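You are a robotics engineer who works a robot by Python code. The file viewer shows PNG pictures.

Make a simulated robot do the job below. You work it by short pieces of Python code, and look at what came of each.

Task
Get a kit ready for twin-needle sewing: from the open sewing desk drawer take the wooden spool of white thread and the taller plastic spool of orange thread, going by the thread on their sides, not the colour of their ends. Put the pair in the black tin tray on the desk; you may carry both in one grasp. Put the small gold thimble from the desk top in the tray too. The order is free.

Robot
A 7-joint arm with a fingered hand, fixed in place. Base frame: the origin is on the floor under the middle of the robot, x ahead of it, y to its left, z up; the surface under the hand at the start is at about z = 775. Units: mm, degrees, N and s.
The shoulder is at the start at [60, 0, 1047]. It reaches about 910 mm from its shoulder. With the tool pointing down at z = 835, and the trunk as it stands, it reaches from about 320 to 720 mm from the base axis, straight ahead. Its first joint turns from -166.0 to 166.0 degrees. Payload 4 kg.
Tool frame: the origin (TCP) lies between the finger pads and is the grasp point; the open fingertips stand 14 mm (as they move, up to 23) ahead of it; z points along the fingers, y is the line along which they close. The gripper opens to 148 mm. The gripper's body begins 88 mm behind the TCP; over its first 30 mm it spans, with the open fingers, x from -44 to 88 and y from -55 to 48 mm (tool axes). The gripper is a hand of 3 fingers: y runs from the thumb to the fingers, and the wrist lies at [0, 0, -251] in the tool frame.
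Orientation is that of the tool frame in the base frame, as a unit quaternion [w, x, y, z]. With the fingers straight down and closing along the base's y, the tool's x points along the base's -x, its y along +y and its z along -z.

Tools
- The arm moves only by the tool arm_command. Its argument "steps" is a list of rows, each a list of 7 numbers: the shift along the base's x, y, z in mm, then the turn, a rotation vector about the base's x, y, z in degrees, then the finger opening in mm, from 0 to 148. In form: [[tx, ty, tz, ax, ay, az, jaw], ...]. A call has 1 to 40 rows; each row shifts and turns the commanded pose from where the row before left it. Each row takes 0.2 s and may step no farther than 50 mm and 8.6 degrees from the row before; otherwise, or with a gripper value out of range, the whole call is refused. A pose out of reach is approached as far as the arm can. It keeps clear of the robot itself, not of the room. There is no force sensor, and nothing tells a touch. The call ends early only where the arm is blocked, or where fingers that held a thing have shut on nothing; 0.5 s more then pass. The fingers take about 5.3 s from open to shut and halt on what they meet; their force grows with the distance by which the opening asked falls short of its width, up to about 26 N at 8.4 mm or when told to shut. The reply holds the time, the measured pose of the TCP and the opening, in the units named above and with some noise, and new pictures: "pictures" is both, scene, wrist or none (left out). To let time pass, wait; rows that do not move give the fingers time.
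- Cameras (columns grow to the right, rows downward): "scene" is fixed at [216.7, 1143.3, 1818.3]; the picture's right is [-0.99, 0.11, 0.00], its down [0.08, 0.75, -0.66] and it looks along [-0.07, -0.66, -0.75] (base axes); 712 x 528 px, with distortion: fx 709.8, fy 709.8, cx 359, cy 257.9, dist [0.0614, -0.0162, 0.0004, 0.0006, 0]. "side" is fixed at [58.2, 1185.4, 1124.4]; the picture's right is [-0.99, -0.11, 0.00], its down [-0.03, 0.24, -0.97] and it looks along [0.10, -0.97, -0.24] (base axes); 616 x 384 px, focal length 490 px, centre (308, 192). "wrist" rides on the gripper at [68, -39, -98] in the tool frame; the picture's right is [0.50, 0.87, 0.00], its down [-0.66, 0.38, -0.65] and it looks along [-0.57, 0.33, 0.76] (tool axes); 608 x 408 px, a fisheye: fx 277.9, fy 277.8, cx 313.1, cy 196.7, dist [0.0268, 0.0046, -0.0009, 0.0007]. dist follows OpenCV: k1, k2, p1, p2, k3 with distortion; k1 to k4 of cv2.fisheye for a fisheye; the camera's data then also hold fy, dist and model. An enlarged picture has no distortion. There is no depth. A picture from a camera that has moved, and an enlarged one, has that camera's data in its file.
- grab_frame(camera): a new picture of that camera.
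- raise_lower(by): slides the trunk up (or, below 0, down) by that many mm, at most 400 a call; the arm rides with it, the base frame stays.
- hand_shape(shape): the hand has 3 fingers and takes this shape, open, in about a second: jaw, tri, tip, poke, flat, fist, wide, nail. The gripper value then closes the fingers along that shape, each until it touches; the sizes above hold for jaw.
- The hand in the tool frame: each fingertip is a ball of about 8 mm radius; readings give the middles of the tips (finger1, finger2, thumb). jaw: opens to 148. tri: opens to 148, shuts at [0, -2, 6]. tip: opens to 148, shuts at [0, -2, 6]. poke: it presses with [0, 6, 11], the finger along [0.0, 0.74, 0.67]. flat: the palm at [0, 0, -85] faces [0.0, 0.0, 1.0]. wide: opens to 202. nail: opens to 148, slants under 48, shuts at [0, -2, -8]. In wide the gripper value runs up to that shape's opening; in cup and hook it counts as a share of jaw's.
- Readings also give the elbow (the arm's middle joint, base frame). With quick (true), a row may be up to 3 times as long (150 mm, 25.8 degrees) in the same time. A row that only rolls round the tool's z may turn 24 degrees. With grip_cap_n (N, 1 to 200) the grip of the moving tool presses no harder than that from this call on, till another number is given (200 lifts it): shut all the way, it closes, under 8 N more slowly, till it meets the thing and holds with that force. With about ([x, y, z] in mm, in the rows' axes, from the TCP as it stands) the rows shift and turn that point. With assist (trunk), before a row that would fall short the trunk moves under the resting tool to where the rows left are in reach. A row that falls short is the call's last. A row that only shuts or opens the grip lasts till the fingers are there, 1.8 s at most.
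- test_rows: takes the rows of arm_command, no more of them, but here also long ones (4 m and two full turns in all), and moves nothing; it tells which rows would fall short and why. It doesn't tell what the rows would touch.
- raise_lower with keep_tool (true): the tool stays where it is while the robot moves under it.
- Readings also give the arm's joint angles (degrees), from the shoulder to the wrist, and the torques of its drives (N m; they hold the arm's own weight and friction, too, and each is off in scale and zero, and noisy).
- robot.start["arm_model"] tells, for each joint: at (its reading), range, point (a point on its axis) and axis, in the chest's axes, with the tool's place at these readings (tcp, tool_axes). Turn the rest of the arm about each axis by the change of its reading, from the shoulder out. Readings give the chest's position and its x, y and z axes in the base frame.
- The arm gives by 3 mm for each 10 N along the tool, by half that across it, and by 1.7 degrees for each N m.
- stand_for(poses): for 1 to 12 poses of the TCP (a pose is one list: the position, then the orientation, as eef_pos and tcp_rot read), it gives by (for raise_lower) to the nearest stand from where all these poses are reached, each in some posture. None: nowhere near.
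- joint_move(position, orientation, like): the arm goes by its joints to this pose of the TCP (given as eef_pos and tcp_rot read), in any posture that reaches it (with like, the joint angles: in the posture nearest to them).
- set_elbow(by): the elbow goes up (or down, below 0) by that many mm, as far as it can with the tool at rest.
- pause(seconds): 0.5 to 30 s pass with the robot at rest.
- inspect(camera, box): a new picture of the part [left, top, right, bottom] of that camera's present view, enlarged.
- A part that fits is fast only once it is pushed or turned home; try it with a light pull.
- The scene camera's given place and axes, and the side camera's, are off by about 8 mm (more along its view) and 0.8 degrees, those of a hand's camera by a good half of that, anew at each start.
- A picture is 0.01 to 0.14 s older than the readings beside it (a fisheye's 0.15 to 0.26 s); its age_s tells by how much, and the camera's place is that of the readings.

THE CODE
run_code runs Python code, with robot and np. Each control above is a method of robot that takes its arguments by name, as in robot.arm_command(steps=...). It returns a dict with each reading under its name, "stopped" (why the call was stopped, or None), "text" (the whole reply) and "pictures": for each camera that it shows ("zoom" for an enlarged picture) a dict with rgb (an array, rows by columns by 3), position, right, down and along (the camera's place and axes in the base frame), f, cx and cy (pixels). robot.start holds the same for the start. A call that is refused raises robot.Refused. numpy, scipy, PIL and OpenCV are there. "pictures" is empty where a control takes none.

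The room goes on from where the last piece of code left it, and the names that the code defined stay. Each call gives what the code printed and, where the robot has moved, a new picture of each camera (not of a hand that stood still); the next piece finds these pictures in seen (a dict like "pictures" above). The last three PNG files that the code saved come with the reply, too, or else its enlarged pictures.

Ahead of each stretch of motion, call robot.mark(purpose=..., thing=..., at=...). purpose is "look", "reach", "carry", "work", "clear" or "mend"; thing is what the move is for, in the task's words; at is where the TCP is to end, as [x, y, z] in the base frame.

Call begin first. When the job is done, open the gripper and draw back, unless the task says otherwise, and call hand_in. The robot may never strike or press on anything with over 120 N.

Request:
begin()

```text
The code runs in /workdir/runs/start0.
clock: 0.0
eef_pos: [-134.7, 449.0, 1127.7]
tcp_rot: [0.0, 0.0, 1.0, 0.0]
finger_gap: 147.8
shape: jaw
fingertips: [[70.8, 40.9, 6.0], [-71.0, 41.5, 6.5], [-0.5, -82.1, 5.4]]
joint angles: [-94.5, 25.0, 29.5, 67.2, -12.0, 90.7, 31.5]
joint torques: [-0.09, -13.46, 0.88, -5.44, 0.0, 0.07, 0.01]
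elbow: [29.2, 166.7, 1336.3]
trunk travel left (down, up): [-482.0, 108.0]
chest position: [-0.5, 0.5, 1047.0]
chest axes: [[1.0, 0.0004, 0.0001], [-0.0004, 1.0, -0.0002], [-0.0001, 0.0002, 1.0]]
at 0 s; pictures: scene, wrist, side
```

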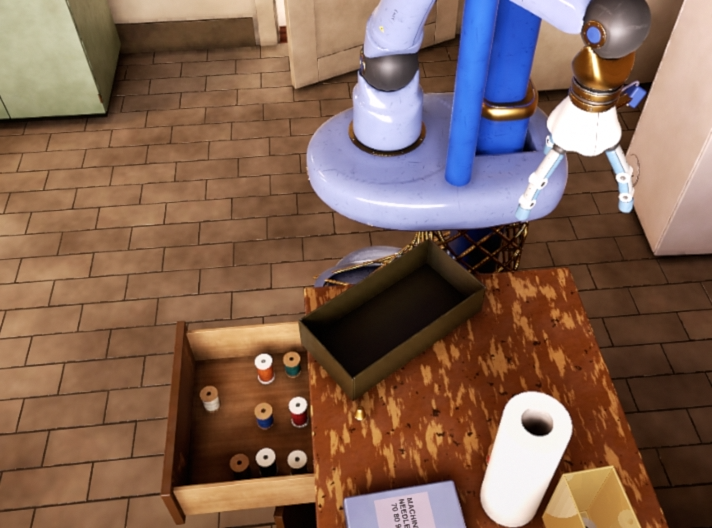

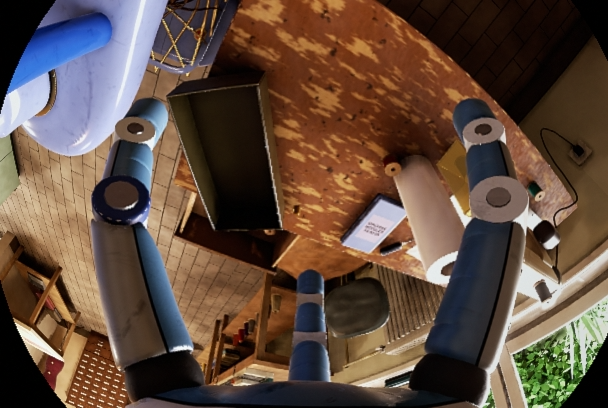

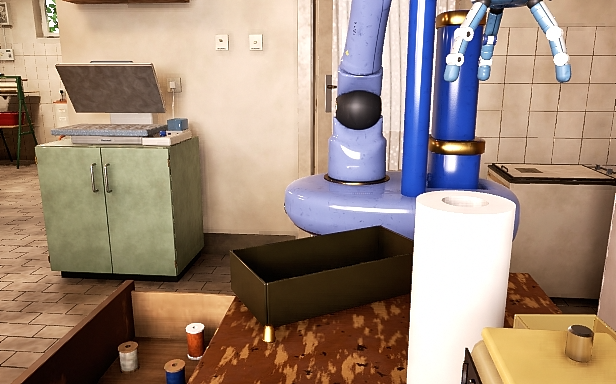

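```python
print({k:v for k,v in robot.start.items() if k not in('pictures',)})
for k,v in robot.start['pictures'].items():
    print(k,{a:b for a,b in v.items() if a!='rgb'})
z1=robot.inspect(camera='scene',box=[170,330,330,490])
z2=robot.inspect(camera='side',box=[100,290,300,384])
z3=robot.inspect(camera='scene',box=[320,380,400,450])
print(z1['text'])
print({a:b for a,b in z1['pictures']['zoom'].items() if a!='rgb'},z1['pictures']['zoom']['rgb'].shape)
```

```text
{'stopped': None, 'text': 'clock: 0.0\neef_pos: [-134.7, 449.0, 1127.7]\ntcp_rot: [0.0, 0.0, 1.0, 0.0]\nfinger_gap: 147.8\nshape: jaw\nfingertips: [[70.8, 40.9, 6.0], [-71.0, 41.5, 6.5], [-0.5, -82.1, 5.4]]\njoint angles: [-94.5, 25.0, 29.5, 67.2, -12.0, 90.7, 31.5]\njoint torques: [-0.09, -13.46, 0.88, -5.44, 0.0, 0.07, 0.01]\nelbow: [29.2, 166.7, 1336.3]\ntrunk travel left (down, up): [-482.0, 108.0]\nchest position: [-0.5, 0.5, 1047.0]\nchest axes: [[1.0, 0.0004, 0.0001], [-0.0004, 1.0, -0.0002], [-0.0001, 0.0002, 1.0]]', 'clock': 0.0, 'eef_pos': [-134.7, 449.0, 1127.7], 'tcp_rot': [0.0, 0.0, 1.0, 0.0], 'finger_gap': 147.8, 'shape': 'jaw', 'fingertips': [[70.8, 40.9, 6.0], [-71.0, 41.5, 6.5], [-0.5, -82.1, 5.4]], 'joint angles': [-94.5, 25.0, 29.5, 67.2, -12.0, 90.7, 31.5], 'joint torques': [-0.09, -13.46, 0.88, -5.44, 0.0, 0.07, 0.01], 'elbow': [29.2, 166.7, 1336.3], 'trunk travel left (down, up)': [-482.0, 108.0], 'chest position': [-0.5, 0.5, 1047.0], 'chest axes': [[1.0, 0.0004, 0.0001], [-0.0004, 1.0, -0.0002], [-0.0001, 0.0002, 1.0]], 'arm_model': {'at': [-94.49, 24.96, 29.46, 67.17, -11.96, 90.75, 31.45], 'range': [[-164.0, 164.0], [-84.0, 118.0], [-147.0, 147.0], [2.0, 147.0], [-164.0, 164.0], [-115.0, 115.0], [-172.0, 172.0]], 'point': [[60.1, -0.2, -161.7], [60.1, -0.2, 0.2], [56.8, 42.3, 91.7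], [28.8, 168.7, 292.0], [-18.4, 260.5, 329.1], [-133.2, 448.1, 332.0], [-133.2, 448.1, 262.0]], 'axis': [[-0.0001, 0.0002, -1.0], [-0.9969, -0.0783, 0.0001], [-0.033, 0.4205, 0.9067], [-0.8331, -0.5127, 0.2075], [-0.5217, 0.853, 0.0133], [-0.8531, -0.5217, 0.0003], [-0.0004, 0.0, -1.0]], 'slides': [False, False, False, False, False, False, False], 'tcp': [-133.3, 448.1, 81.3], 'tool_axes': [[-1.0, 0.0001, 0.0004], [0.0001, 1.0, 0.0], [-0.0004, 0.0, -1.0]]}}
scene {'position': array([ 216.7, 1143.3, 1818.3]), 'right': array([-0.9942,  0.1072,  0.    ]), 'down': array([ 0.0806,  0.7471, -0.6598]), 'along': array([-0.0707, -0.656 , -0.7515]), 'f': 709.8, 'cx': 359.0, 'cy': 257.9, 'fy': 709.8, 'dist': array([ 0.0614, -0.0162,  0.0004,  0.0006,  0.    ]), 'model': 'radial', 'age_s': 0.107}
wrist {'position': array([-200.6,  409.7, 1225.3]), 'right': array([-0.5013,  0.8653, -0.0016]), 'down': array([0.6539, 0.3801, 0.6542]), 'along': array([ 0.5667,  0.3268, -0.7564]), 'f': 277.9, 'cx': 313.1, 'cy': 196.7, 'fy': 277.8, 'dist': array([ 0.0268,  0.0046, -0.0009,  0.0007]), 'model': 'fisheye', 'age_s': 0.182}
side {'position': array([  58.2, 1185.4, 1124.4]), 'right': array([-0.9943, -0.1064,  0.    ]), 'down': array([-0.0253,  0.2364, -0.9713]), 'along': array([ 0.1034, -0.9658, -0.2378]), 'f': 490.3, 'cx': 308.0, 'cy': 192.0, 'age_s': 0.119}
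3.31 times; it has an f, cx and cy of its own
{'position': array([ 216.7, 1143.3, 1818.3]), 'right': array([-0.9942,  0.1072,  0.    ]), 'down': array([ 0.0806,  0.7471, -0.6598]), 'along': array([-0.0707, -0.656 , -0.7515]), 'f': 2351.8, 'cx': 715.3, 'cy': -237.8, 'age_s': 0.107} (526, 712, 3)
at 0 s; pictures: 002_zoom.png, 003_zoom.png, 004_zoom.png
```

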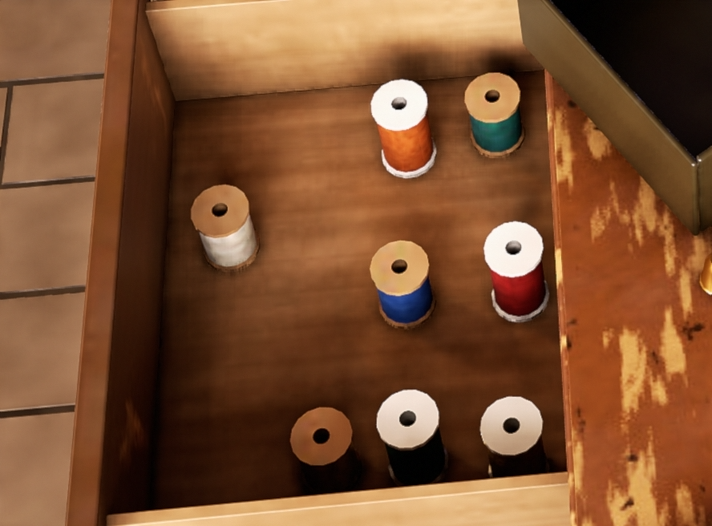

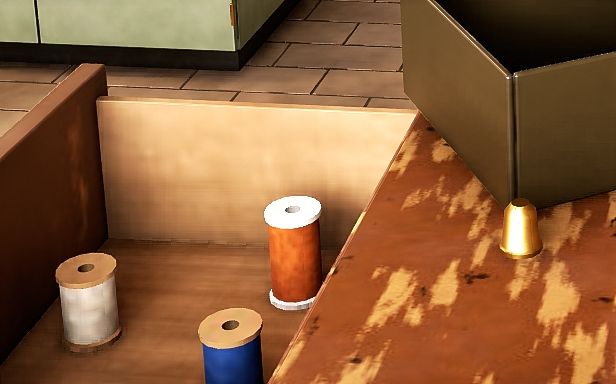

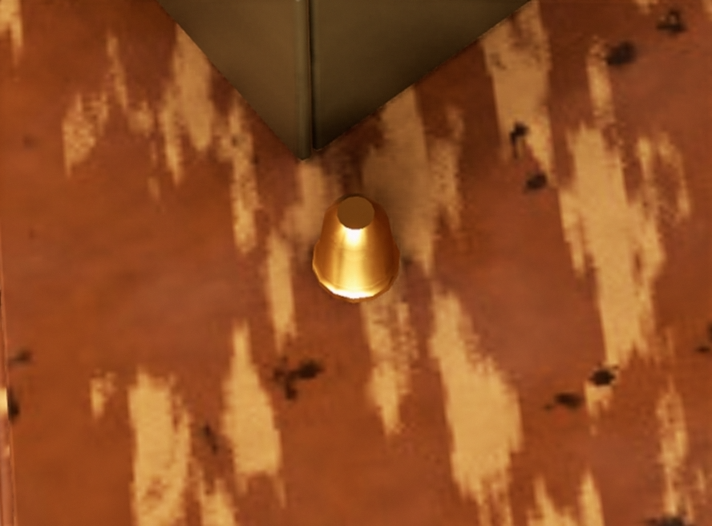

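```python
import cv2
from PIL import Image
from scipy.spatial.transform import Rotation as Rot
def ray(c,u,v):
    K=np.array([[c['f'],0,c['cx']],[0,c.get('fy',c['f']),c['cy']],[0,0,1.]])
    p=np.array([[[u,v]]],float)
    m=c.get('model')
    if m=='fisheye': x,y=cv2.fisheye.undistortPoints(p,K,np.array(c['dist']))[0,0]
    elif m=='radial': x,y=cv2.undistortPoints(p,K,np.array(c['dist']))[0,0]
    else: x,y=(u-c['cx'])/c['f'],(v-c['cy'])/c['f']
    d=x*np.array(c['right'])+y*np.array(c['down'])+np.array(c['along'])
    return np.array(c['position'],float),d/np.linalg.norm(d)
def proj(c,P):
    P=np.atleast_2d(np.array(P,float))-c['position']
    Q=P@np.linalg.inv(np.array([c['right'],c['down'],c['along']]))
    K=np.array([[c['f'],0,c['cx']],[0,c.get('fy',c['f']),c['cy']],[0,0,1.]])
    m=c.get('model')
    if m=='fisheye': return cv2.fisheye.projectPoints(Q[None],np.zeros(3),np.zeros(3),K,np.array(c['dist']))[0][0]
    return cv2.projectPoints(Q,np.zeros(3),np.zeros(3),K,np.array(c['dist']) if m else np.zeros(5))[0][:,0]
def tri(*rs):
    A=np.zeros((3,3));b=np.zeros(3)
    for o,d in rs:
        M=np.eye(3)-np.outer(d,d);A+=M;b+=M@o
    p=np.linalg.solve(A,b)
    return p.round(1),[round(float(np.linalg.norm(np.cross(p-o,d))),1) for o,d in rs]
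def onz(r,z):
    o,d=r;return (o+d*(z-o[2])/d[2]).round(1)
A=z1['pictures']['zoom'];B=z2['pictures']['zoom'];C=z3['pictures']['zoom']
S=robot.start['pictures']['scene'];D=robot.start['pictures']['side'];W0=robot.start['pictures']['wrist']
print('white top',tri(ray(A,220,209),ray(B,86,268)))
print('orange top',tri(ray(A,399,103),ray(B,293,209)))
print('blue top',tri(ray(A,399.5,266),ray(B,230,325)))
print('thimble top',tri(ray(C,355,212),ray(B,520,201)))
print('tray corner bottom',tri(ray(C,306,158),ray(B,514,212)))
print('tray corner top',tri(ray(A,697,160),ray(B,512,74)))
print('drawer far floor corner',tri(ray(A,175,100),ray(B,108,239)))
print('drawer far top corner',tri(ray(A,147,10),ray(B,98,101)))
z4=robot.inspect(camera='scene',box=[220,435,320,490])
im=z4['pictures']['zoom']['rgb'].astype(float)/255
Image.fromarray((im**0.45*255).astype('uint8')).save('dark.png')
z5=robot.inspect(camera='scene',box=[280,230,500,410]);Image.fromarray(z5['pictures']['zoom']['rgb']).save('tray.png')
z6=robot.inspect(camera='side',box=[215,210,435,350]);Image.fromarray(z6['pictures']['zoom']['rgb']).save('tray2.png')
```

```text
white top (array([433.4, 452.1, 667.4]), [19.1, 19.1])
orange top (array([332.3, 397.4, 678.2]), [17.9, 17.9])
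blue top (array([334.6, 495. , 664.9]), [17.7, 17.7])
thimble top (array([165.7, 572. , 786.2]), [13.5, 13.5])
tray corner bottom (array([173.8, 546.3, 766. ]), [13.5, 13.5])
tray corner top (array([173.4, 545.4, 835.7]), [13.6, 13.6])
drawer far floor corner (array([471.4, 348.1, 623.6]), [20.5, 20.5])
drawer far top corner (array([470.3, 348.8, 718.6]), [19.5, 19.5])
at 0 s; pictures: dark.png, tray.png, tray2.png
```

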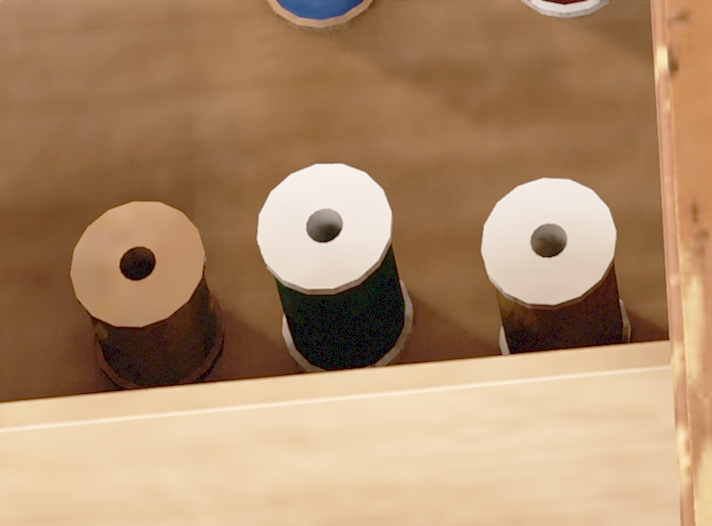

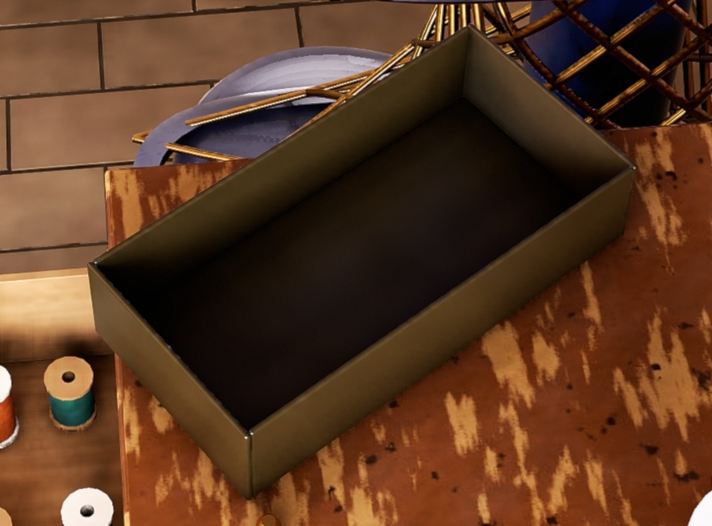

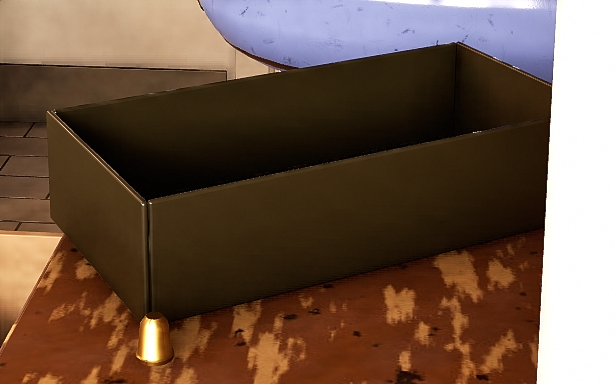

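```python
def zoom(cam,box,name=None):
    z=robot.inspect(camera=cam,box=box)['pictures']['zoom']
    if name: Image.fromarray(z['rgb']).save(name+'.png')
    return z
E=z5['pictures']['zoom'];F=z6['pictures']['zoom'];G4=z4['pictures']['zoom']
def Rq(q): return Rot.from_quat([q[1],q[2],q[3],q[0]])
st=robot.start
tips0=Rq(st['tcp_rot']).apply(st['fingertips'])+st['eef_pos'];print(tips0)
H1=zoom('scene',[500,130,660,240],'h1');H2=zoom('side',[430,0,590,100],'h2');H3=zoom('wrist',[150,50,350,280],'h3')
print(proj(H1,tips0),proj(H2,tips0))
print({a:b for a,b in H3.items() if a!='rgb'})
```

```text
[[-205.5  489.9 1121.7]
 [ -63.7  490.5 1121.2]
 [-134.2  366.9 1122.3]]
[[508.9998781  386.5615376 ]
 [ 55.13067604 424.7665555 ]
 [172.1822941  138.17321643]] [[513.61195398 284.47771052]
 [ 89.66951276 285.77303761]
 [212.11734142 281.64373893]]
{'position': array([-200.6,  409.7, 1225.3]), 'right': array([-0.5013,  0.8653, -0.0016]), 'down': array([0.6539, 0.3801, 0.6542]), 'along': array([ 0.5667,  0.3268, -0.7564]), 'f': 606.0, 'cx': 480.5, 'cy': 397.6, 'age_s': 0.182}
at 0 s; pictures: h1.png, h2.png, h3.png
```

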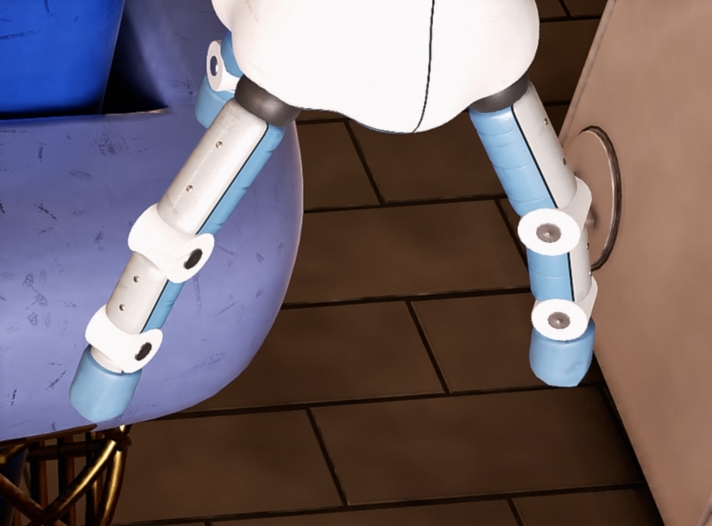

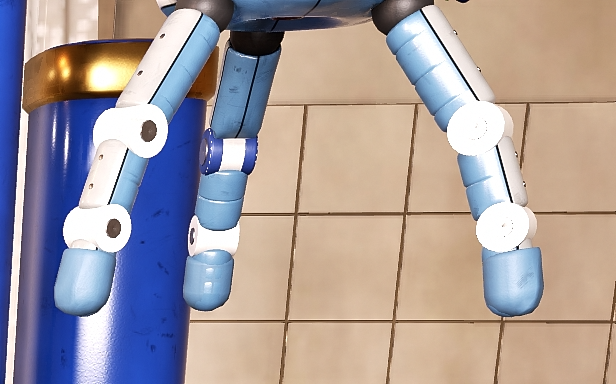

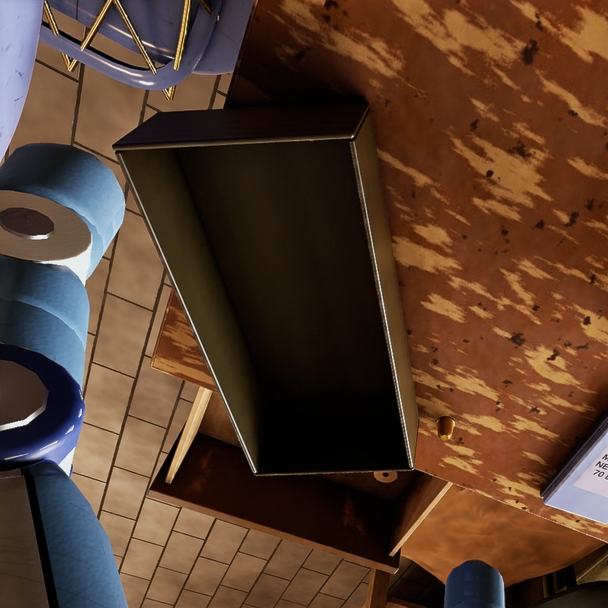

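```python
from scipy.optimize import least_squares
obs=[] # (name, camtype, cam, u, v, sigma)
def add(n,t,c,u,v,s=2): obs.append((n,t,{a:b for a,b in c.items() if a!='rgb'},u,v,s))
known={'f1':tips0[0],'f2':tips0[1],'th':tips0[2]}
add('f1','scene',H1,561,358,5);add('f2','scene',H1,101,396,5);add('th','scene',H1,217,108,8)
add('f1','side',H2,513,289,4);add('f2','side',H2,82,289,4);add('th','side',H2,206,286,4)
add('c1','scene',E,249,434);add('c1','side',F,148,202);add('c1','wrist',H3,413,469,1.5)
add('c2','scene',E,90,264);add('c2','side',F,50,112);add('c2','wrist',H3,254,474,1.5)
add('c3','scene',E,470,25);add('c3','side',F,457,43);add('c3','wrist',H3,115,148,1.5)
add('c4','scene',E,635,168);add('c4','wrist',H3,354,138,1.5)
add('desk','scene',E,106,169);add('desk','wrist',H3,152,365,1.5)
add('thim','scene',C,355,212,4);add('thim','side',B,520,201);add('thim','wrist',H3,446,436,1.5)
add('white','scene',A,220,209);add('white','side',B,86,268);add('white','wrist',H3,386,475,1.5)
add('orange','scene',A,399,103);add('orange','side',B,293,209)
add('blue','scene',A,399.5,266);add('blue','side',B,230,325)
add('c1b','scene',C,306,158,5);add('c1b','side',B,514,212,4)
add('dfloor','scene',A,175,100,3);add('dfloor','side',B,108,239,3)
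add('dtop','scene',A,147,10,3);add('dtop','side',B,98,101,3)
TY=['scene','side','wrist']
corr={t:np.zeros(6) for t in TY}
def fix(c,t,x=None):
    x=corr[t] if x is None else x
    M=np.array([c['right'],c['down'],c['along']]).T
    M2=M@Rot.from_rotvec(np.radians(x[3:])).as_matrix()
    d=dict(c);d['position']=np.array(c['position'])+M@x[:3];d['right'],d['down'],d['along']=M2.T
    return d
def ba(verbose=True):
    global P
    names=sorted({o[0] for o in obs}-set(known))
    p0=[tri(*[ray(fix(o[2],o[1]),o[3],o[4]) for o in obs if o[0]==n])[0] for n in names]
    sig=np.array([6,6,10,.7,.7,.7]*2+[3,3,5,.4,.4,.4])
    def res(x):
        pts=dict(zip(names,x[18:].reshape(-1,3)));pts.update(known)
        r=[x[:18]/sig]
        for n,t,c,u,v,s in obs:
            i=TY.index(t);r.append((proj(fix(c,t,x[6*i:6*i+6]),pts[n])[0]-[u,v])/s)
        return np.concatenate(r)
    s=least_squares(res,np.concatenate([corr[t] for t in TY]+p0))
    for i,t in enumerate(TY): corr[t]=s.x[6*i:6*i+6]
    P=dict(zip(names,s.x[18:].reshape(-1,3)))
    sd=np.sqrt(np.diag(np.linalg.inv(s.jac.T@s.jac)))[18:].reshape(-1,3)
    if verbose:
        print({t:corr[t].round(2) for t in TY},'cost',s.cost)
        for n,e in zip(names,sd): print(n,P[n].round(1),e.round(1))
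        print([(o[0],o[1],r.round(1)) for o,r in zip(obs,s.fun[18:].reshape(-1,2)) if abs(r).max()>1.5])
ba()
```

```text
{'scene': array([-9.1 ,  5.79, -5.93, -1.13, -0.31, -3.68]), 'side': array([14.76, -7.  ,  6.53, -0.35, -0.62, -0.18]), 'wrist': array([24.51, -6.79, 10.4 , -0.81, -1.78,  0.8 ])} cost 1121.5790225170597
blue [318.5 552.5 698.5] [3.9 4.6 5.7]
c1 [171.7 574.7 848.2] [2.5 3.1 3.4]
c1b [166.7 589.9 791.3] [2.8 3.8 4.7]
c2 [255.5 453.  843.4] [3.  3.6 3.7]
c3 [ 12.5 293.3 844.6] [2.1 3.8 3.3]
c4 [-69.3 419.  859.8] [1.9 2.9 3.5]
desk [247.2 328.2 767.3] [3.4 4.4 4.7]
dfloor [450.6 419.4 657.2] [5.2 6.5 7.5]
dtop [453.3 414.1 742.3] [4.9 6.  6.4]
orange [320.3 457.6 707.5] [3.9 5.  5.7]
thim [161.6 604.  803. ] [2.6 3.2 3.7]
white [395.3 549.8 724.7] [4.3 4.3 5.4]
[('f1', 'scene', array([1.1, 4.6])), ('f2', 'scene', array([ 2.2, -1.2])), ('th', 'scene', array([3.7, 0.6])), ('c1', 'scene', array([-4.3, -5.2])), ('c1', 'wrist', array([ 7.7, -3.4])), ('c2', 'scene', array([-3. , -8.5])), ('c2', 'wrist', array([ 8.6, -2.7])), ('c3', 'scene', array([0.8, 2.5])), ('c3', 'side', array([1.5, 0.7])), ('c3', 'wrist', array([-2.2,  1.5])), ('c4', 'scene', array([1.5, 1.5])), ('desk', 'scene', array([-2.7, -6. ])), ('desk', 'wrist', array([ 6.1, -2.7])), ('thim', 'scene', array([-6., -5.])), ('thim', 'side', array([2.4, 1.1])), ('thim', 'wrist', array([ 9.9, -2.3])), ('white', 'scene', array([11.8, 17.1])), ('white', 'side', array([-2.8, -2.5])), ('white', 'wrist', array([-30.7,   9.2])), ('c1b', 'side', array([ 1.5, -0.4]))]
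at 0 s; pictures: none, as the robot has not moved
```

```python
obs[:]=[o for o in obs if not(o[0]=='white' and o[1]=='wrist')]
add('darkwood','scene',A,321,435);add('darkwood','wrist',H3,386,475,1.5)
corr={t:np.zeros(6) for t in TY}
ba()
```

```text
{'scene': array([-0.03, -2.26, -2.58, -0.73, -0.82, -0.29]), 'side': array([ 0.77, -0.23, 12.14,  0.39,  0.35,  0.18]), 'wrist': array([ 1.8 , -3.21, -2.76,  0.49,  0.01,  0.03])} cost 7.550776521995627
blue [337.3 508.6 678.1] [4.  5.1 6.3]
c1 [177.9 559.6 845.7] [2.6 3.2 3.5]
c1b [178.7 561.8 779.2] [2.8 4.  4.9]
c2 [259.2 436.8 844.7] [3.  3.7 3.8]
c3 [ 13.1 277.8 845.8] [2.1 3.8 3.3]
c4 [-66.2 401.7 847.8] [1.9 3.  3.7]
darkwood [378.3 601.1 677.1] [4.3 4.3 6. ]
desk [248.4 314.  773.5] [3.4 4.4 4.6]
dfloor [473.4 362.1 635.5] [5.5 7.3 8.3]
dtop [472.3 361.2 727.7] [5.2 6.7 7. ]
orange [335.2 413.2 691.3] [4.  5.5 6.3]
thim [170.4 586.2 798.1] [2.6 3.2 3.8]
white [435.5 463.8 678.1] [4.8 5.6 6.8]
[]
at 0 s; pictures: none, as the robot has not moved
```

```python
Af=fix(A,'scene');Bf=fix(B,'side');Sf=fix(S,'scene');Df=fix(D,'side')
for n,uv,z in [('teal',(492.5,96),677),('red',(513.5,248),690),('dkgreen',(408,418),690),('brownish',(511.5,425),690),('brownish lo',(511.5,425),677),
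  ('drawer near top inner front',(108,514),727),('drawer near top inner back',(567,472),727),('front panel inner top a',(136,0),745),('front panel inner top b',(98,525),745),('desk edge a',(547,72),775),('desk edge b',(570,520),775)]:
    print(n,onz(ray(Af,*uv),z))
print('front top corner',tri(ray(Sf,185,322),ray(Bf,104,65)))
print('roll top',tri(ray(Sf,536,421),ray(Df,465,201)))
print('box',onz(ray(Sf,345,499),800),onz(ray(Sf,454,481),800))
Z7=zoom('side',[105,310,215,384],'s1');Z8=zoom('side',[245,310,295,350],'s2');Z9=zoom('scene',[190,340,310,430],'s3')
```

```text
teal [283.5 404.6 677. ]
red [274.6 510.4 690. ]
dkgreen [332.1 602.5 690. ]
brownish [279.5 611.4 690. ]
brownish lo [280.2 605.3 677. ]
drawer near top inner front [472.9 655.4 727. ]
drawer near top inner back [251.5 655.8 727. ]
front panel inner top a [474.8 366.2 745. ]
front panel inner top b [473.  668.4 745. ]
desk edge a [248.7 455.8 775. ]
desk edge b [249.8 700.3 775. ]
front top corner (array([472.8, 348.8, 745.7]), [0.2, 0.2])
roll top (array([ -36.7,  741.8, 1013.4]), [0.7, 0.7])
box [206.1 731.4 800. ] [ 43.  719.8 800. ]
at 0 s; pictures: s1.png, s2.png, s3.png
```

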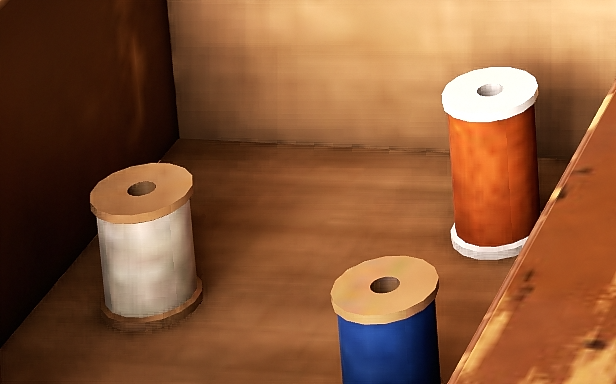

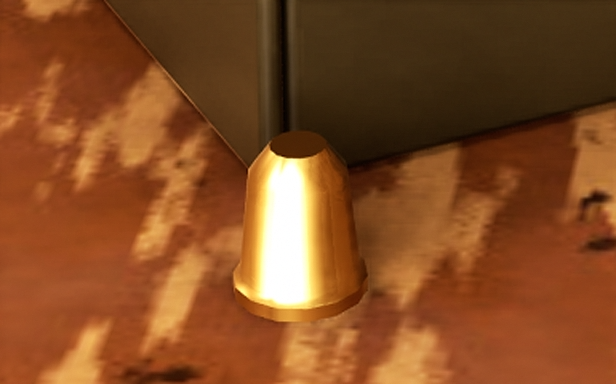

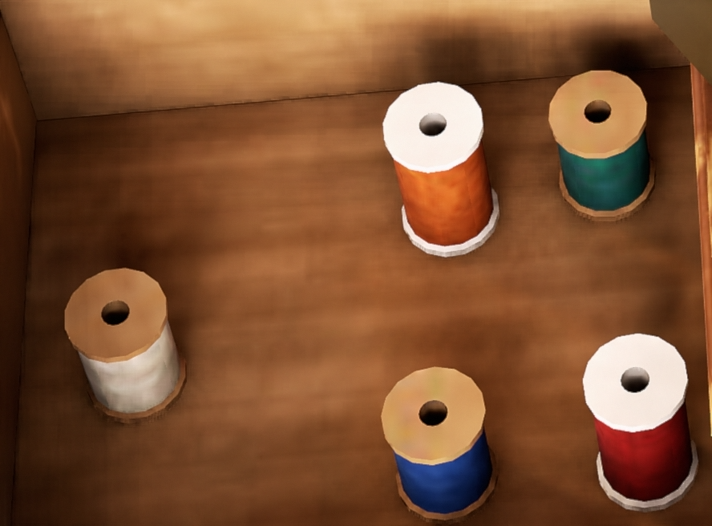

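```python
from scipy.spatial.transform import Slerp
R0=Rq([0,0,1,0])
def ori(psi,tilt=0,az=0):
    # tilt: the wrist leans toward azimuth az
    a=np.radians(az)
    return Rot.from_rotvec(np.radians(tilt)*np.array([-np.sin(a),np.cos(a),0]))*Rot.from_euler('z',psi,degrees=True)*R0
def quat(R):
    q=R.as_quat();return [float(q[3]),*map(float,q[:3])]
cmd={'p':np.array(st['eef_pos'],float),'R':R0,'g':148.}
def plan(wps,R=None,g=None,v=38,blend=40,rspan=(0,1),gat=0,nmin=2):
    pts=[cmd['p']]+[np.array(w,float) for w in wps]
    path=[pts[0]]
    for i in range(1,len(pts)-1):
        a,b,c=pts[i-1:i+2];la,lc=np.linalg.norm(a-b),np.linalg.norm(c-b)
        r=min(blend,la/2,lc/2);p,q=b+(a-b)/la*r,b+(c-b)/lc*r
        path+=[(1-t)**2*p+2*t*(1-t)*b+t*t*q for t in np.linspace(0,1,12)]
    path=np.array(path+[pts[-1]])
    s=np.r_[0,np.cumsum(np.linalg.norm(np.diff(path,axis=0),axis=1)+1e-9)]
    R=cmd['R'] if R is None else R; g=cmd['g'] if g is None else g
    sl=Slerp([0,1],Rot.concatenate([cmd['R'],R]))
    for n in range(nmin,41):
        w=np.minimum(1,np.minimum(np.arange(1,n+1),np.arange(n,0,-1))/3.);f=np.r_[0,np.cumsum(w)]/w.sum()
        ps=np.array([np.interp(f*s[-1],s,path[:,k]) for k in range(3)]).T
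        Rs=sl(np.clip((f-rspan[0])/(rspan[1]-rspan[0]),0,1))
        dp=np.diff(ps,axis=0);dr=np.degrees((Rs[1:]*Rs[:-1].inv()).as_rotvec())
        if np.linalg.norm(dp,axis=1).max()<=v and np.linalg.norm(dr,axis=1).max()<=8: break
    rows=[[*map(float,dp[i]),*map(float,dr[i]),float(g if f[i+1]>gat else cmd['g'])] for i in range(n)]
    return rows,{'p':pts[-1],'R':R,'g':g}
def show(r):
    print({k:r[k] for k in ['stopped','clock','eef_pos','tcp_rot','finger_gap','fingertips','joint angles','joint torques','elbow','chest position']})
def go(pl,extra=0,**kw):
    global last
    rows,end=pl
    last=robot.arm_command(steps=rows+[[0,0,0,0,0,0,end['g']]]*extra,**kw)
    cmd.update(end);show(last)
    if last['stopped']: print(last['text'])
    return last
def tipsW(r): return Rq(r['tcp_rot']).apply(r['fingertips'])+r['eef_pos']
poses=[[170,586,795]+quat(ori(60)),[335,413,685]+quat(ori(80,6,80)),[435,464,672]+quat(ori(30,8,180)),[37,381,800]+quat(ori(60)),[96,419,820]+quat(ori(60)),[155,457,820]+quat(ori(30,8,180)),[435,464,930]+quat(ori(30,8,180))]
print(robot.stand_for(poses=poses)['text'])
pl=plan([[150,578,990],[170,586,905]],ori(60),40,v=32,blend=60)
print(len(pl[0]),robot.test_rows(steps=pl[0])['text'])
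```

```text
by: 0.0
16 every row is in reach
fingertips at the last pose, as now bent (base frame): [[100.0, 544.0, 899.0], [171.0, 667.0, 899.0], [242.0, 544.0, 899.0]]
at 0 s; pictures: scene, wrist, side
```

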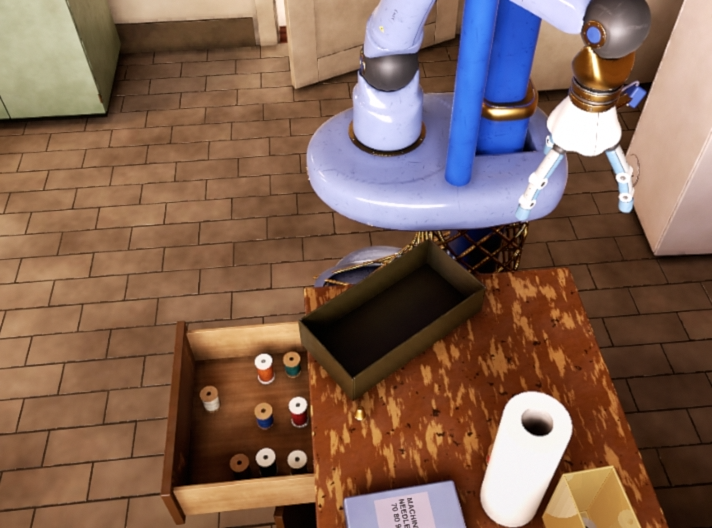

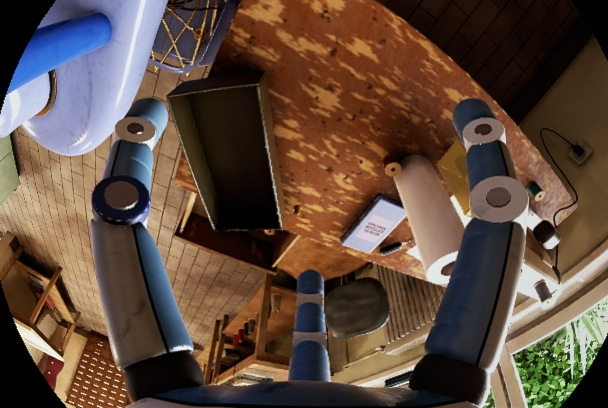

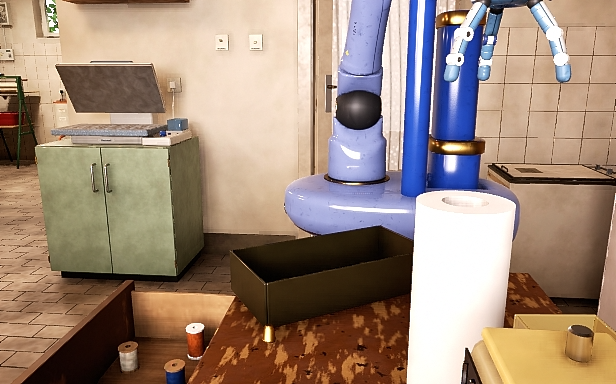

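```python
robot.mark(purpose='reach',thing='small gold thimble',at=[170,586,797])
pl=plan([[150,578,990],[170,586,905]],ori(60),40,v=27,blend=60)
r1=go(pl)
print(tipsW(r1))
I1=zoom('side',[200,150,340,350],'i1');I2=zoom('scene',[290,280,430,440],'i2')
W1=robot.grab_frame(camera='wrist')['pictures']['wrist']
uv=proj(fix(W1,'wrist'),P['thim'])[0];print(uv)
I3=zoom('wrist',[int(uv[0]-70),max(0,int(uv[1]-60)),int(uv[0]+70),int(uv[1]+60)],'i3')
```

```text
{'stopped': None, 'clock': 4.1, 'eef_pos': [172.1, 585.6, 904.6], 'tcp_rot': [-0.002, -0.497, 0.867, -0.001], 'finger_gap': 40.6, 'fingertips': [[24.0, 13.9, 5.6], [-24.0, 14.0, 6.2], [-0.1, -27.7, 5.6]], 'joint angles': [-64.1, 53.4, 31.1, 60.3, -25.6, 72.6, -57.6], 'joint torques': [0.2, -19.69, 3.02, -4.3, -0.06, -0.01, 0.02], 'elbow': [167.2, 268.3, 1220.9], 'chest position': [-0.4, 0.5, 1047.0]}
[[147.96354482 571.89341706 899.11081833]
 [172.13172234 613.36154833 898.29639563]
 [196.03957833 571.66754671 898.99256436]]
[312.51758537 109.10885037]
at 4 s; pictures: scene, wrist, side, i1.png, i2.png, i3.png
```

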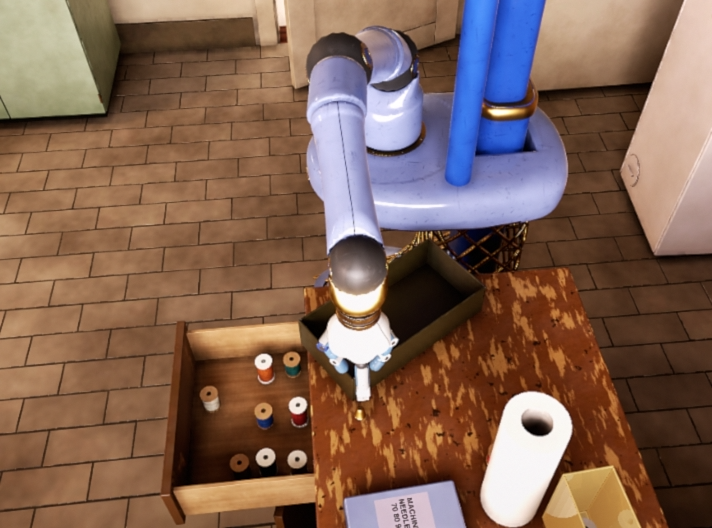

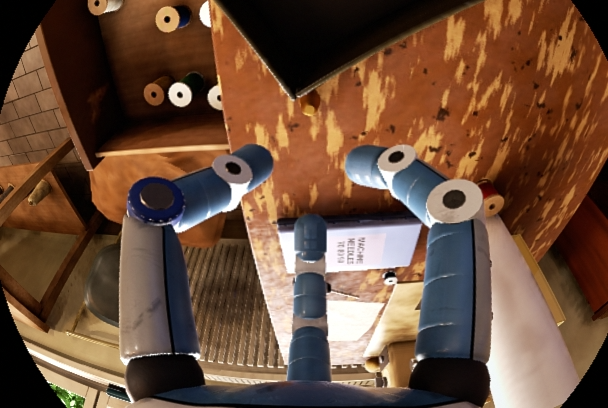

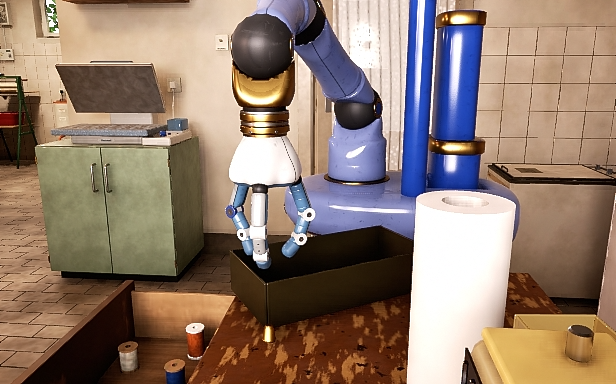

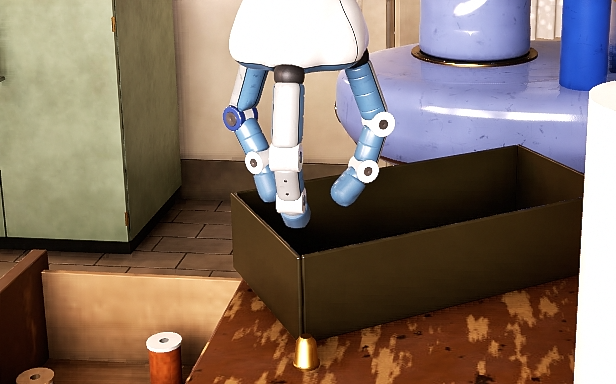

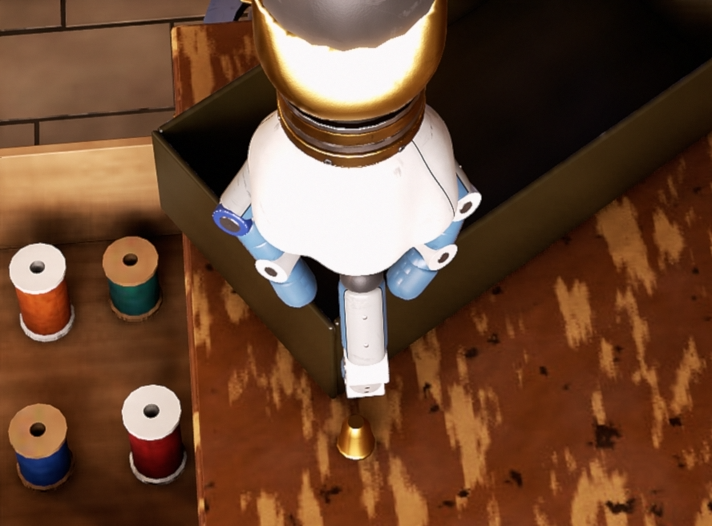

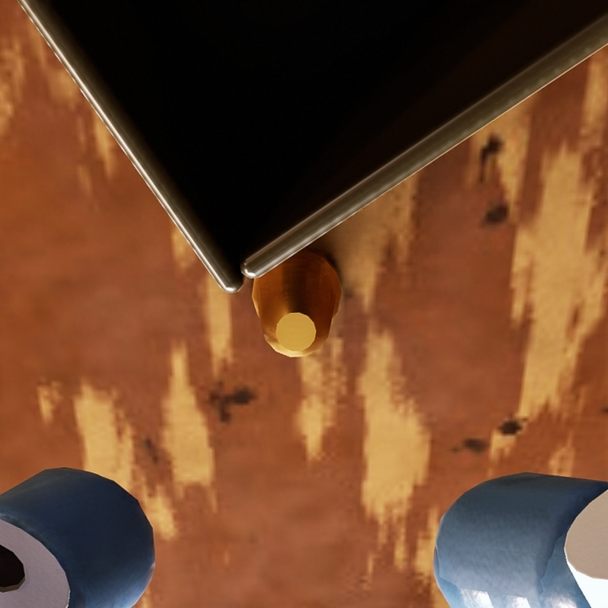

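```python
J1=zoom('wrist',[80,0,240,130],'j1');J2=zoom('side',[215,185,325,280],'j2')
J3=zoom('wrist',[135,55,235,125])
Image.fromarray(((J3['rgb']/255.)**0.5*255).astype('uint8')).save('j3.png')
t1=tipsW(r1)
print(proj(fix(J2,'side'),t1),proj(fix(I2,'scene'),t1),proj(fix(I3,'wrist'),t1),proj(I3,t1))
print(I3['position'],J1['position'],W1['position'],J3['position'])
```

```text
[[373.95673183 263.25068387]
 [276.17724064 310.02100622]
 [228.27707236 258.49416257]] [[399.83874908 281.44639887]
 [355.96960097 366.27922954]
 [295.2703035  290.0691396 ]] [[502.77443968 554.97099695]
 [295.70949736 801.93668067]
 [ 81.43964644 555.10749175]] [[523.78274333 513.83145608]
 [308.64834436 771.29401761]
 [ 92.30590754 513.74001526]]
[ 171.8  507.6 1002.1] [ 171.8  507.6 1002.1] [ 171.8  507.6 1002.1] [ 171.8  507.6 1002.1]
at 4 s; pictures: j1.png, j2.png, j3.png
```

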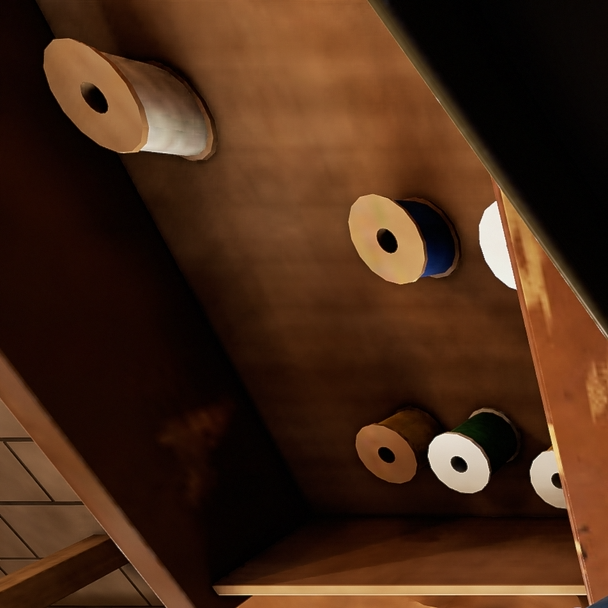

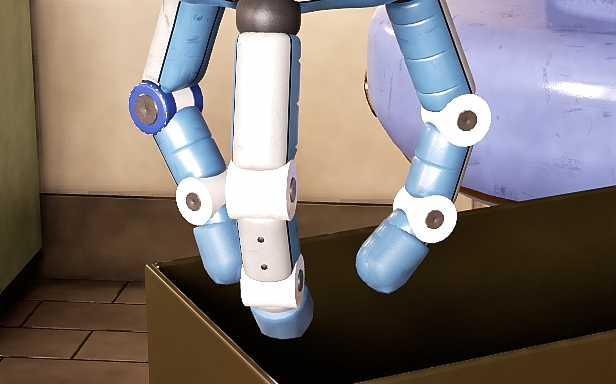

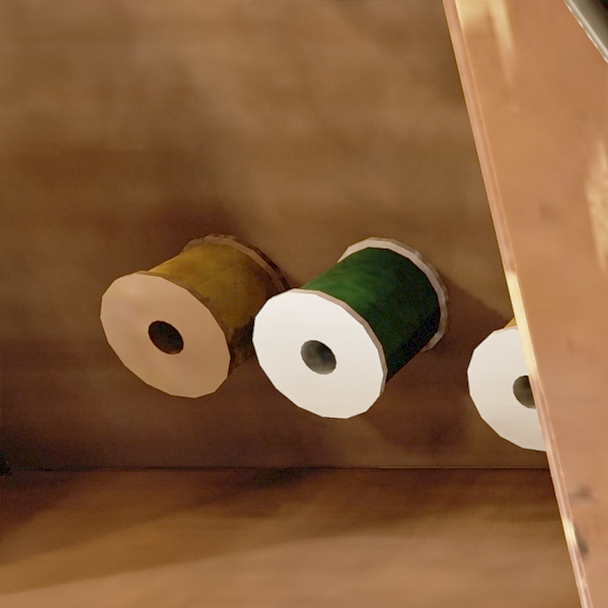

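```python
known.update({'f1b':t1[0],'f2b':t1[1],'thb':t1[2]})
add('f1b','side',J2,383,266,5);add('f2b','side',J2,283,311,5);add('thb','side',J2,232,258,6)
add('f1b','scene',I2,404,283,4);add('thb','scene',I2,299,290,4)
add('f1b','wrist',I3,505,548,12);add('thb','wrist',I3,85,545,12)
add('thim','wrist',I3,296,331.5,3);add('c1','wrist',I3,240,282,6)
add('white','wrist',J1,94,97,2);add('blue','wrist',J1,387,240.5,2);add('darkwood','wrist',J1,386.5,454.5,2)
add('green','wrist',J1,459,464,2);add('green','scene',A,408,418)
add('third','wrist',J1,558.5,480,2.5);add('third','scene',A,511.5,425)
add('dnear','wrist',J1,217,586,2);add('dnear','scene',A,108,514,3)
for n,a,b in [('k1',(497,214),(536,181)),('k2',(510,427),(602,377)),('k3',(491,146),(518,133)),('k4',(243,396),(311,370))]:
    add(n,'wrist',I3,*a,3);add(n,'scene',C,*b,4)
ba()
# knuckles of finger 1 (azimuth 210), outer face of the discs
for n,a,b in [('mid',(467,120),(471,208)),('dist',(435,219),(447,258))]:
    p,e=tri(ray(fix(J2,'side'),*a),ray(fix(I2,'scene'),*b));d=p-r1['eef_pos']
    print(n,e,'radial',d@[np.cos(np.radians(210)),np.sin(np.radians(210)),0],'lateral',d@[np.cos(np.radians(120)),np.sin(np.radians(120)),0],'z',d[2])
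```

```text
{'scene': array([ 0.6 , -0.62, -6.88, -0.62, -0.93, -0.16]), 'side': array([-1.1 , -0.88, 10.21,  0.36,  0.38,  0.31]), 'wrist': array([ 2.09, -2.09, -5.95,  0.51, -0.08, -0.03])} cost 10.459422100424616
blue [340.5 506.9 676.6] [1.4 1.4 2.4]
c1 [180.  559.7 845.8] [0.8 1.  1.2]
c1b [181.  561.4 778.7] [1.2 2.6 3.2]
c2 [261.5 435.9 844.9] [1.3 1.7 1.7]
c3 [ 14.4 275.3 844.9] [1.3 1.6 1.9]
c4 [-65.4 400.5 846.5] [1.1 1.3 2.2]
darkwood [381.6 600.5 676.5] [1.5 1.4 2.5]
desk [251.  312.2 773.5] [1.8 2.1 2.7]
dfloor [477.4 359.5 634.3] [2.9 4.5 5. ]
dnear [475.8 655.5 726.2] [1.9 1.7 2.4]
dtop [476.  358.9 727.1] [2.7 4.2 4.2]
green [335.4 601.8 689.4] [1.4 1.4 2.5]
k1 [131.7 571.1 777. ] [0.8 0.9 1.8]
k2 [123.4 618.7 776.6] [0.8 1.  1.7]
k3 [134.2 558.6 776.2] [0.8 0.9 1.9]
k4 [184.9 610.7 776.4] [0.8 1.  1.7]
orange [338.4 411.3 690.2] [1.8 3.  3.3]
thim [172.5 586.6 798.3] [0.7 0.9 1.2]
third [282.7 610.8 689.3] [1.3 1.4 2.7]
white [439.4 461.3 676.5] [1.9 1.8 2.7]
[]
mid [1.0, 1.0] radial 55.43235910246749 lateral 10.988337651123166 z 42.799999999999955
dist [0.7, 0.7] radial 44.225694903109336 lateral 9.598849427774674 z 10.5
at 4 s; pictures: none, as the robot has not moved
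```

```python
cmd['p']=np.array([171.7,585.6,904.8])
robot.mark(purpose='reach',thing='small gold thimble',at=[172.5,586.6,793.5])
r=go(plan([[172.5,586.6,793.5]],v=24))
r=robot.arm_command(steps=[[0,0,0,0,0,0,0]],grip_cap_n=8);cmd['g']=0;show(r)
print(tipsW(r))
K1=zoom('side',[225,280,325,360],'k1');K2=zoom('wrist',[220,130,400,280],'k2')
for z in (776,778,780,782): print(onz(ray(fix(E,'scene'),464,96),z))
```

```text
{'stopped': None, 'clock': 5.9, 'eef_pos': [172.6, 586.3, 793.7], 'tcp_rot': [-0.002, -0.501, 0.865, 0.001], 'finger_gap': 40.6, 'fingertips': [[24.0, 13.9, 5.6], [-24.0, 14.0, 6.2], [-0.1, -27.7, 5.6]], 'joint angles': [-64.7, 61.8, 28.3, 64.5, -28.6, 60.2, -56.1], 'joint torques': [0.35, -19.8, 3.06, -4.19, -0.1, 0.02, 0.01], 'elbow': [177.1, 288.6, 1175.5], 'chest position': [-0.4, 0.6, 1047.0]}
{'stopped': None, 'clock': 7.7, 'eef_pos': [172.6, 586.5, 793.5], 'tcp_rot': [-0.001, -0.501, 0.865, 0.001], 'finger_gap': 11.0, 'fingertips': [[11.7, 7.0, 4.8], [-11.8, 7.1, 5.2], [-0.2, -11.1, 5.3]], 'joint angles': [-64.7, 61.8, 28.3, 64.5, -28.6, 60.1, -56.1], 'joint torques': [0.7, -20.05, 2.97, -4.76, 0.0, 0.03, 0.01], 'elbow': [177.1, 288.6, 1175.5], 'chest position': [-0.4, 0.6, 1047.0]}
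[[160.69307746 579.83815506 788.72768217]
 [172.29903566 600.2721457  788.31083597]
 [182.31314455 581.1538912  788.16952687]]
[ 13.4 275.9 776. ]
[ 13.8 277.6 778. ]
[ 14.2 279.2 780. ]
[ 14.6 280.9 782. ]
at 8 s; pictures: scene, wrist, side, k1.png, k2.png
```

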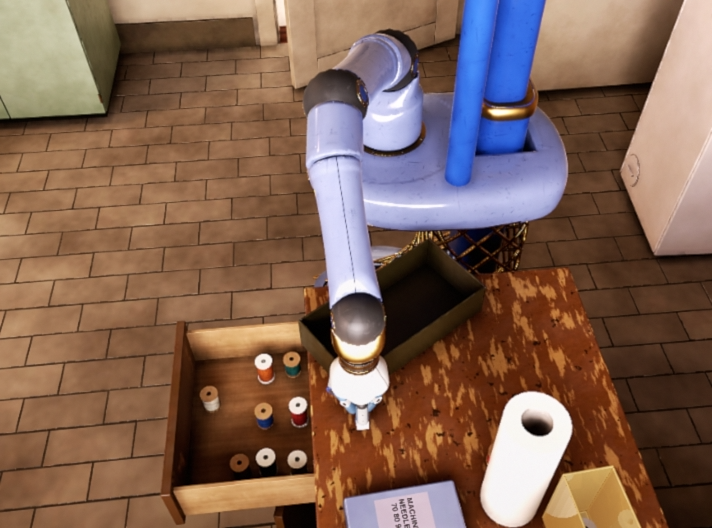

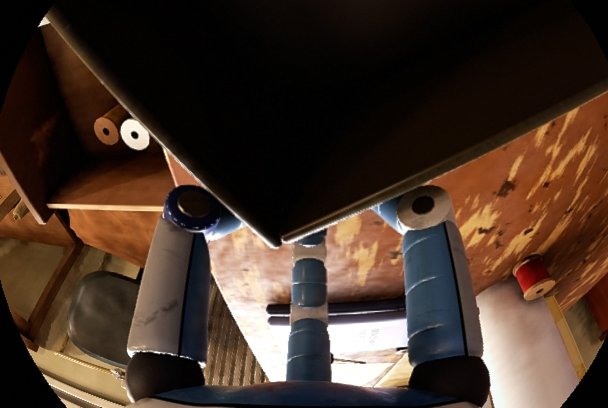

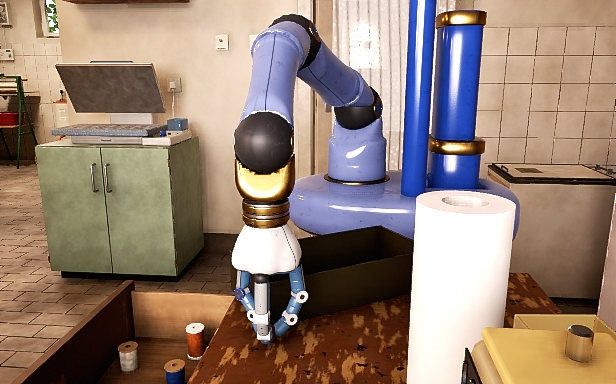

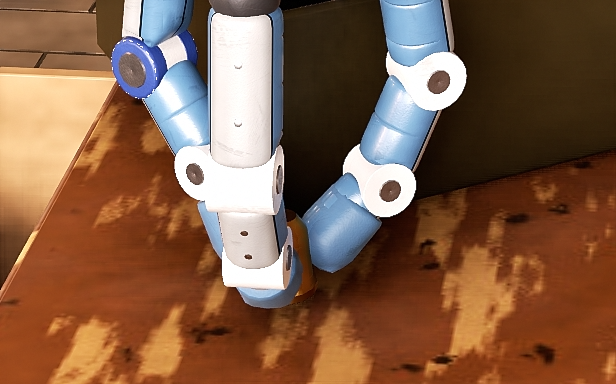

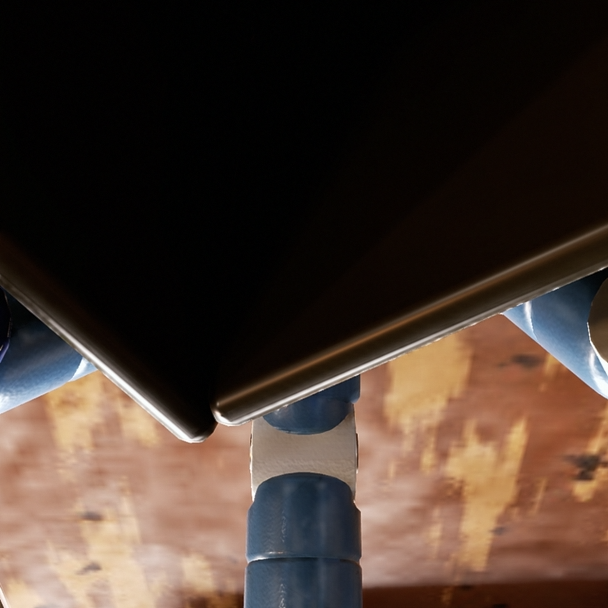

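```python
TC=np.mean([P[k] for k in('c1','c2','c3','c4')],axis=0);print(TC)
robot.mark(purpose='carry',thing='small gold thimble',at=[97.6,418,796])
r=go(plan([[172.5,586.6,885]],v=20))
K1=zoom('side',[215,220,335,360],'k1');K2=zoom('wrist',[230,110,390,260],'k2')
```

```text
[ 97.64158228 417.85775498 845.51774584]
{'stopped': None, 'clock': 9.5, 'eef_pos': [172.7, 587.4, 883.8], 'tcp_rot': [-0.001, -0.501, 0.865, 0.002], 'finger_gap': 11.5, 'fingertips': [[11.7, 7.0, 4.8], [-11.8, 7.1, 5.2], [-0.2, -11.1, 5.3]], 'joint angles': [-64.1, 54.5, 30.5, 61.9, -26.0, 69.6, -57.7], 'joint torques': [-0.05, -20.33, 2.91, -4.85, 0.02, 0.21, -0.01], 'elbow': [169.7, 272.4, 1219.5], 'chest position': [-0.4, 0.6, 1047.0]}
at 9 s; pictures: scene, wrist, side, k1.png, k2.png
```

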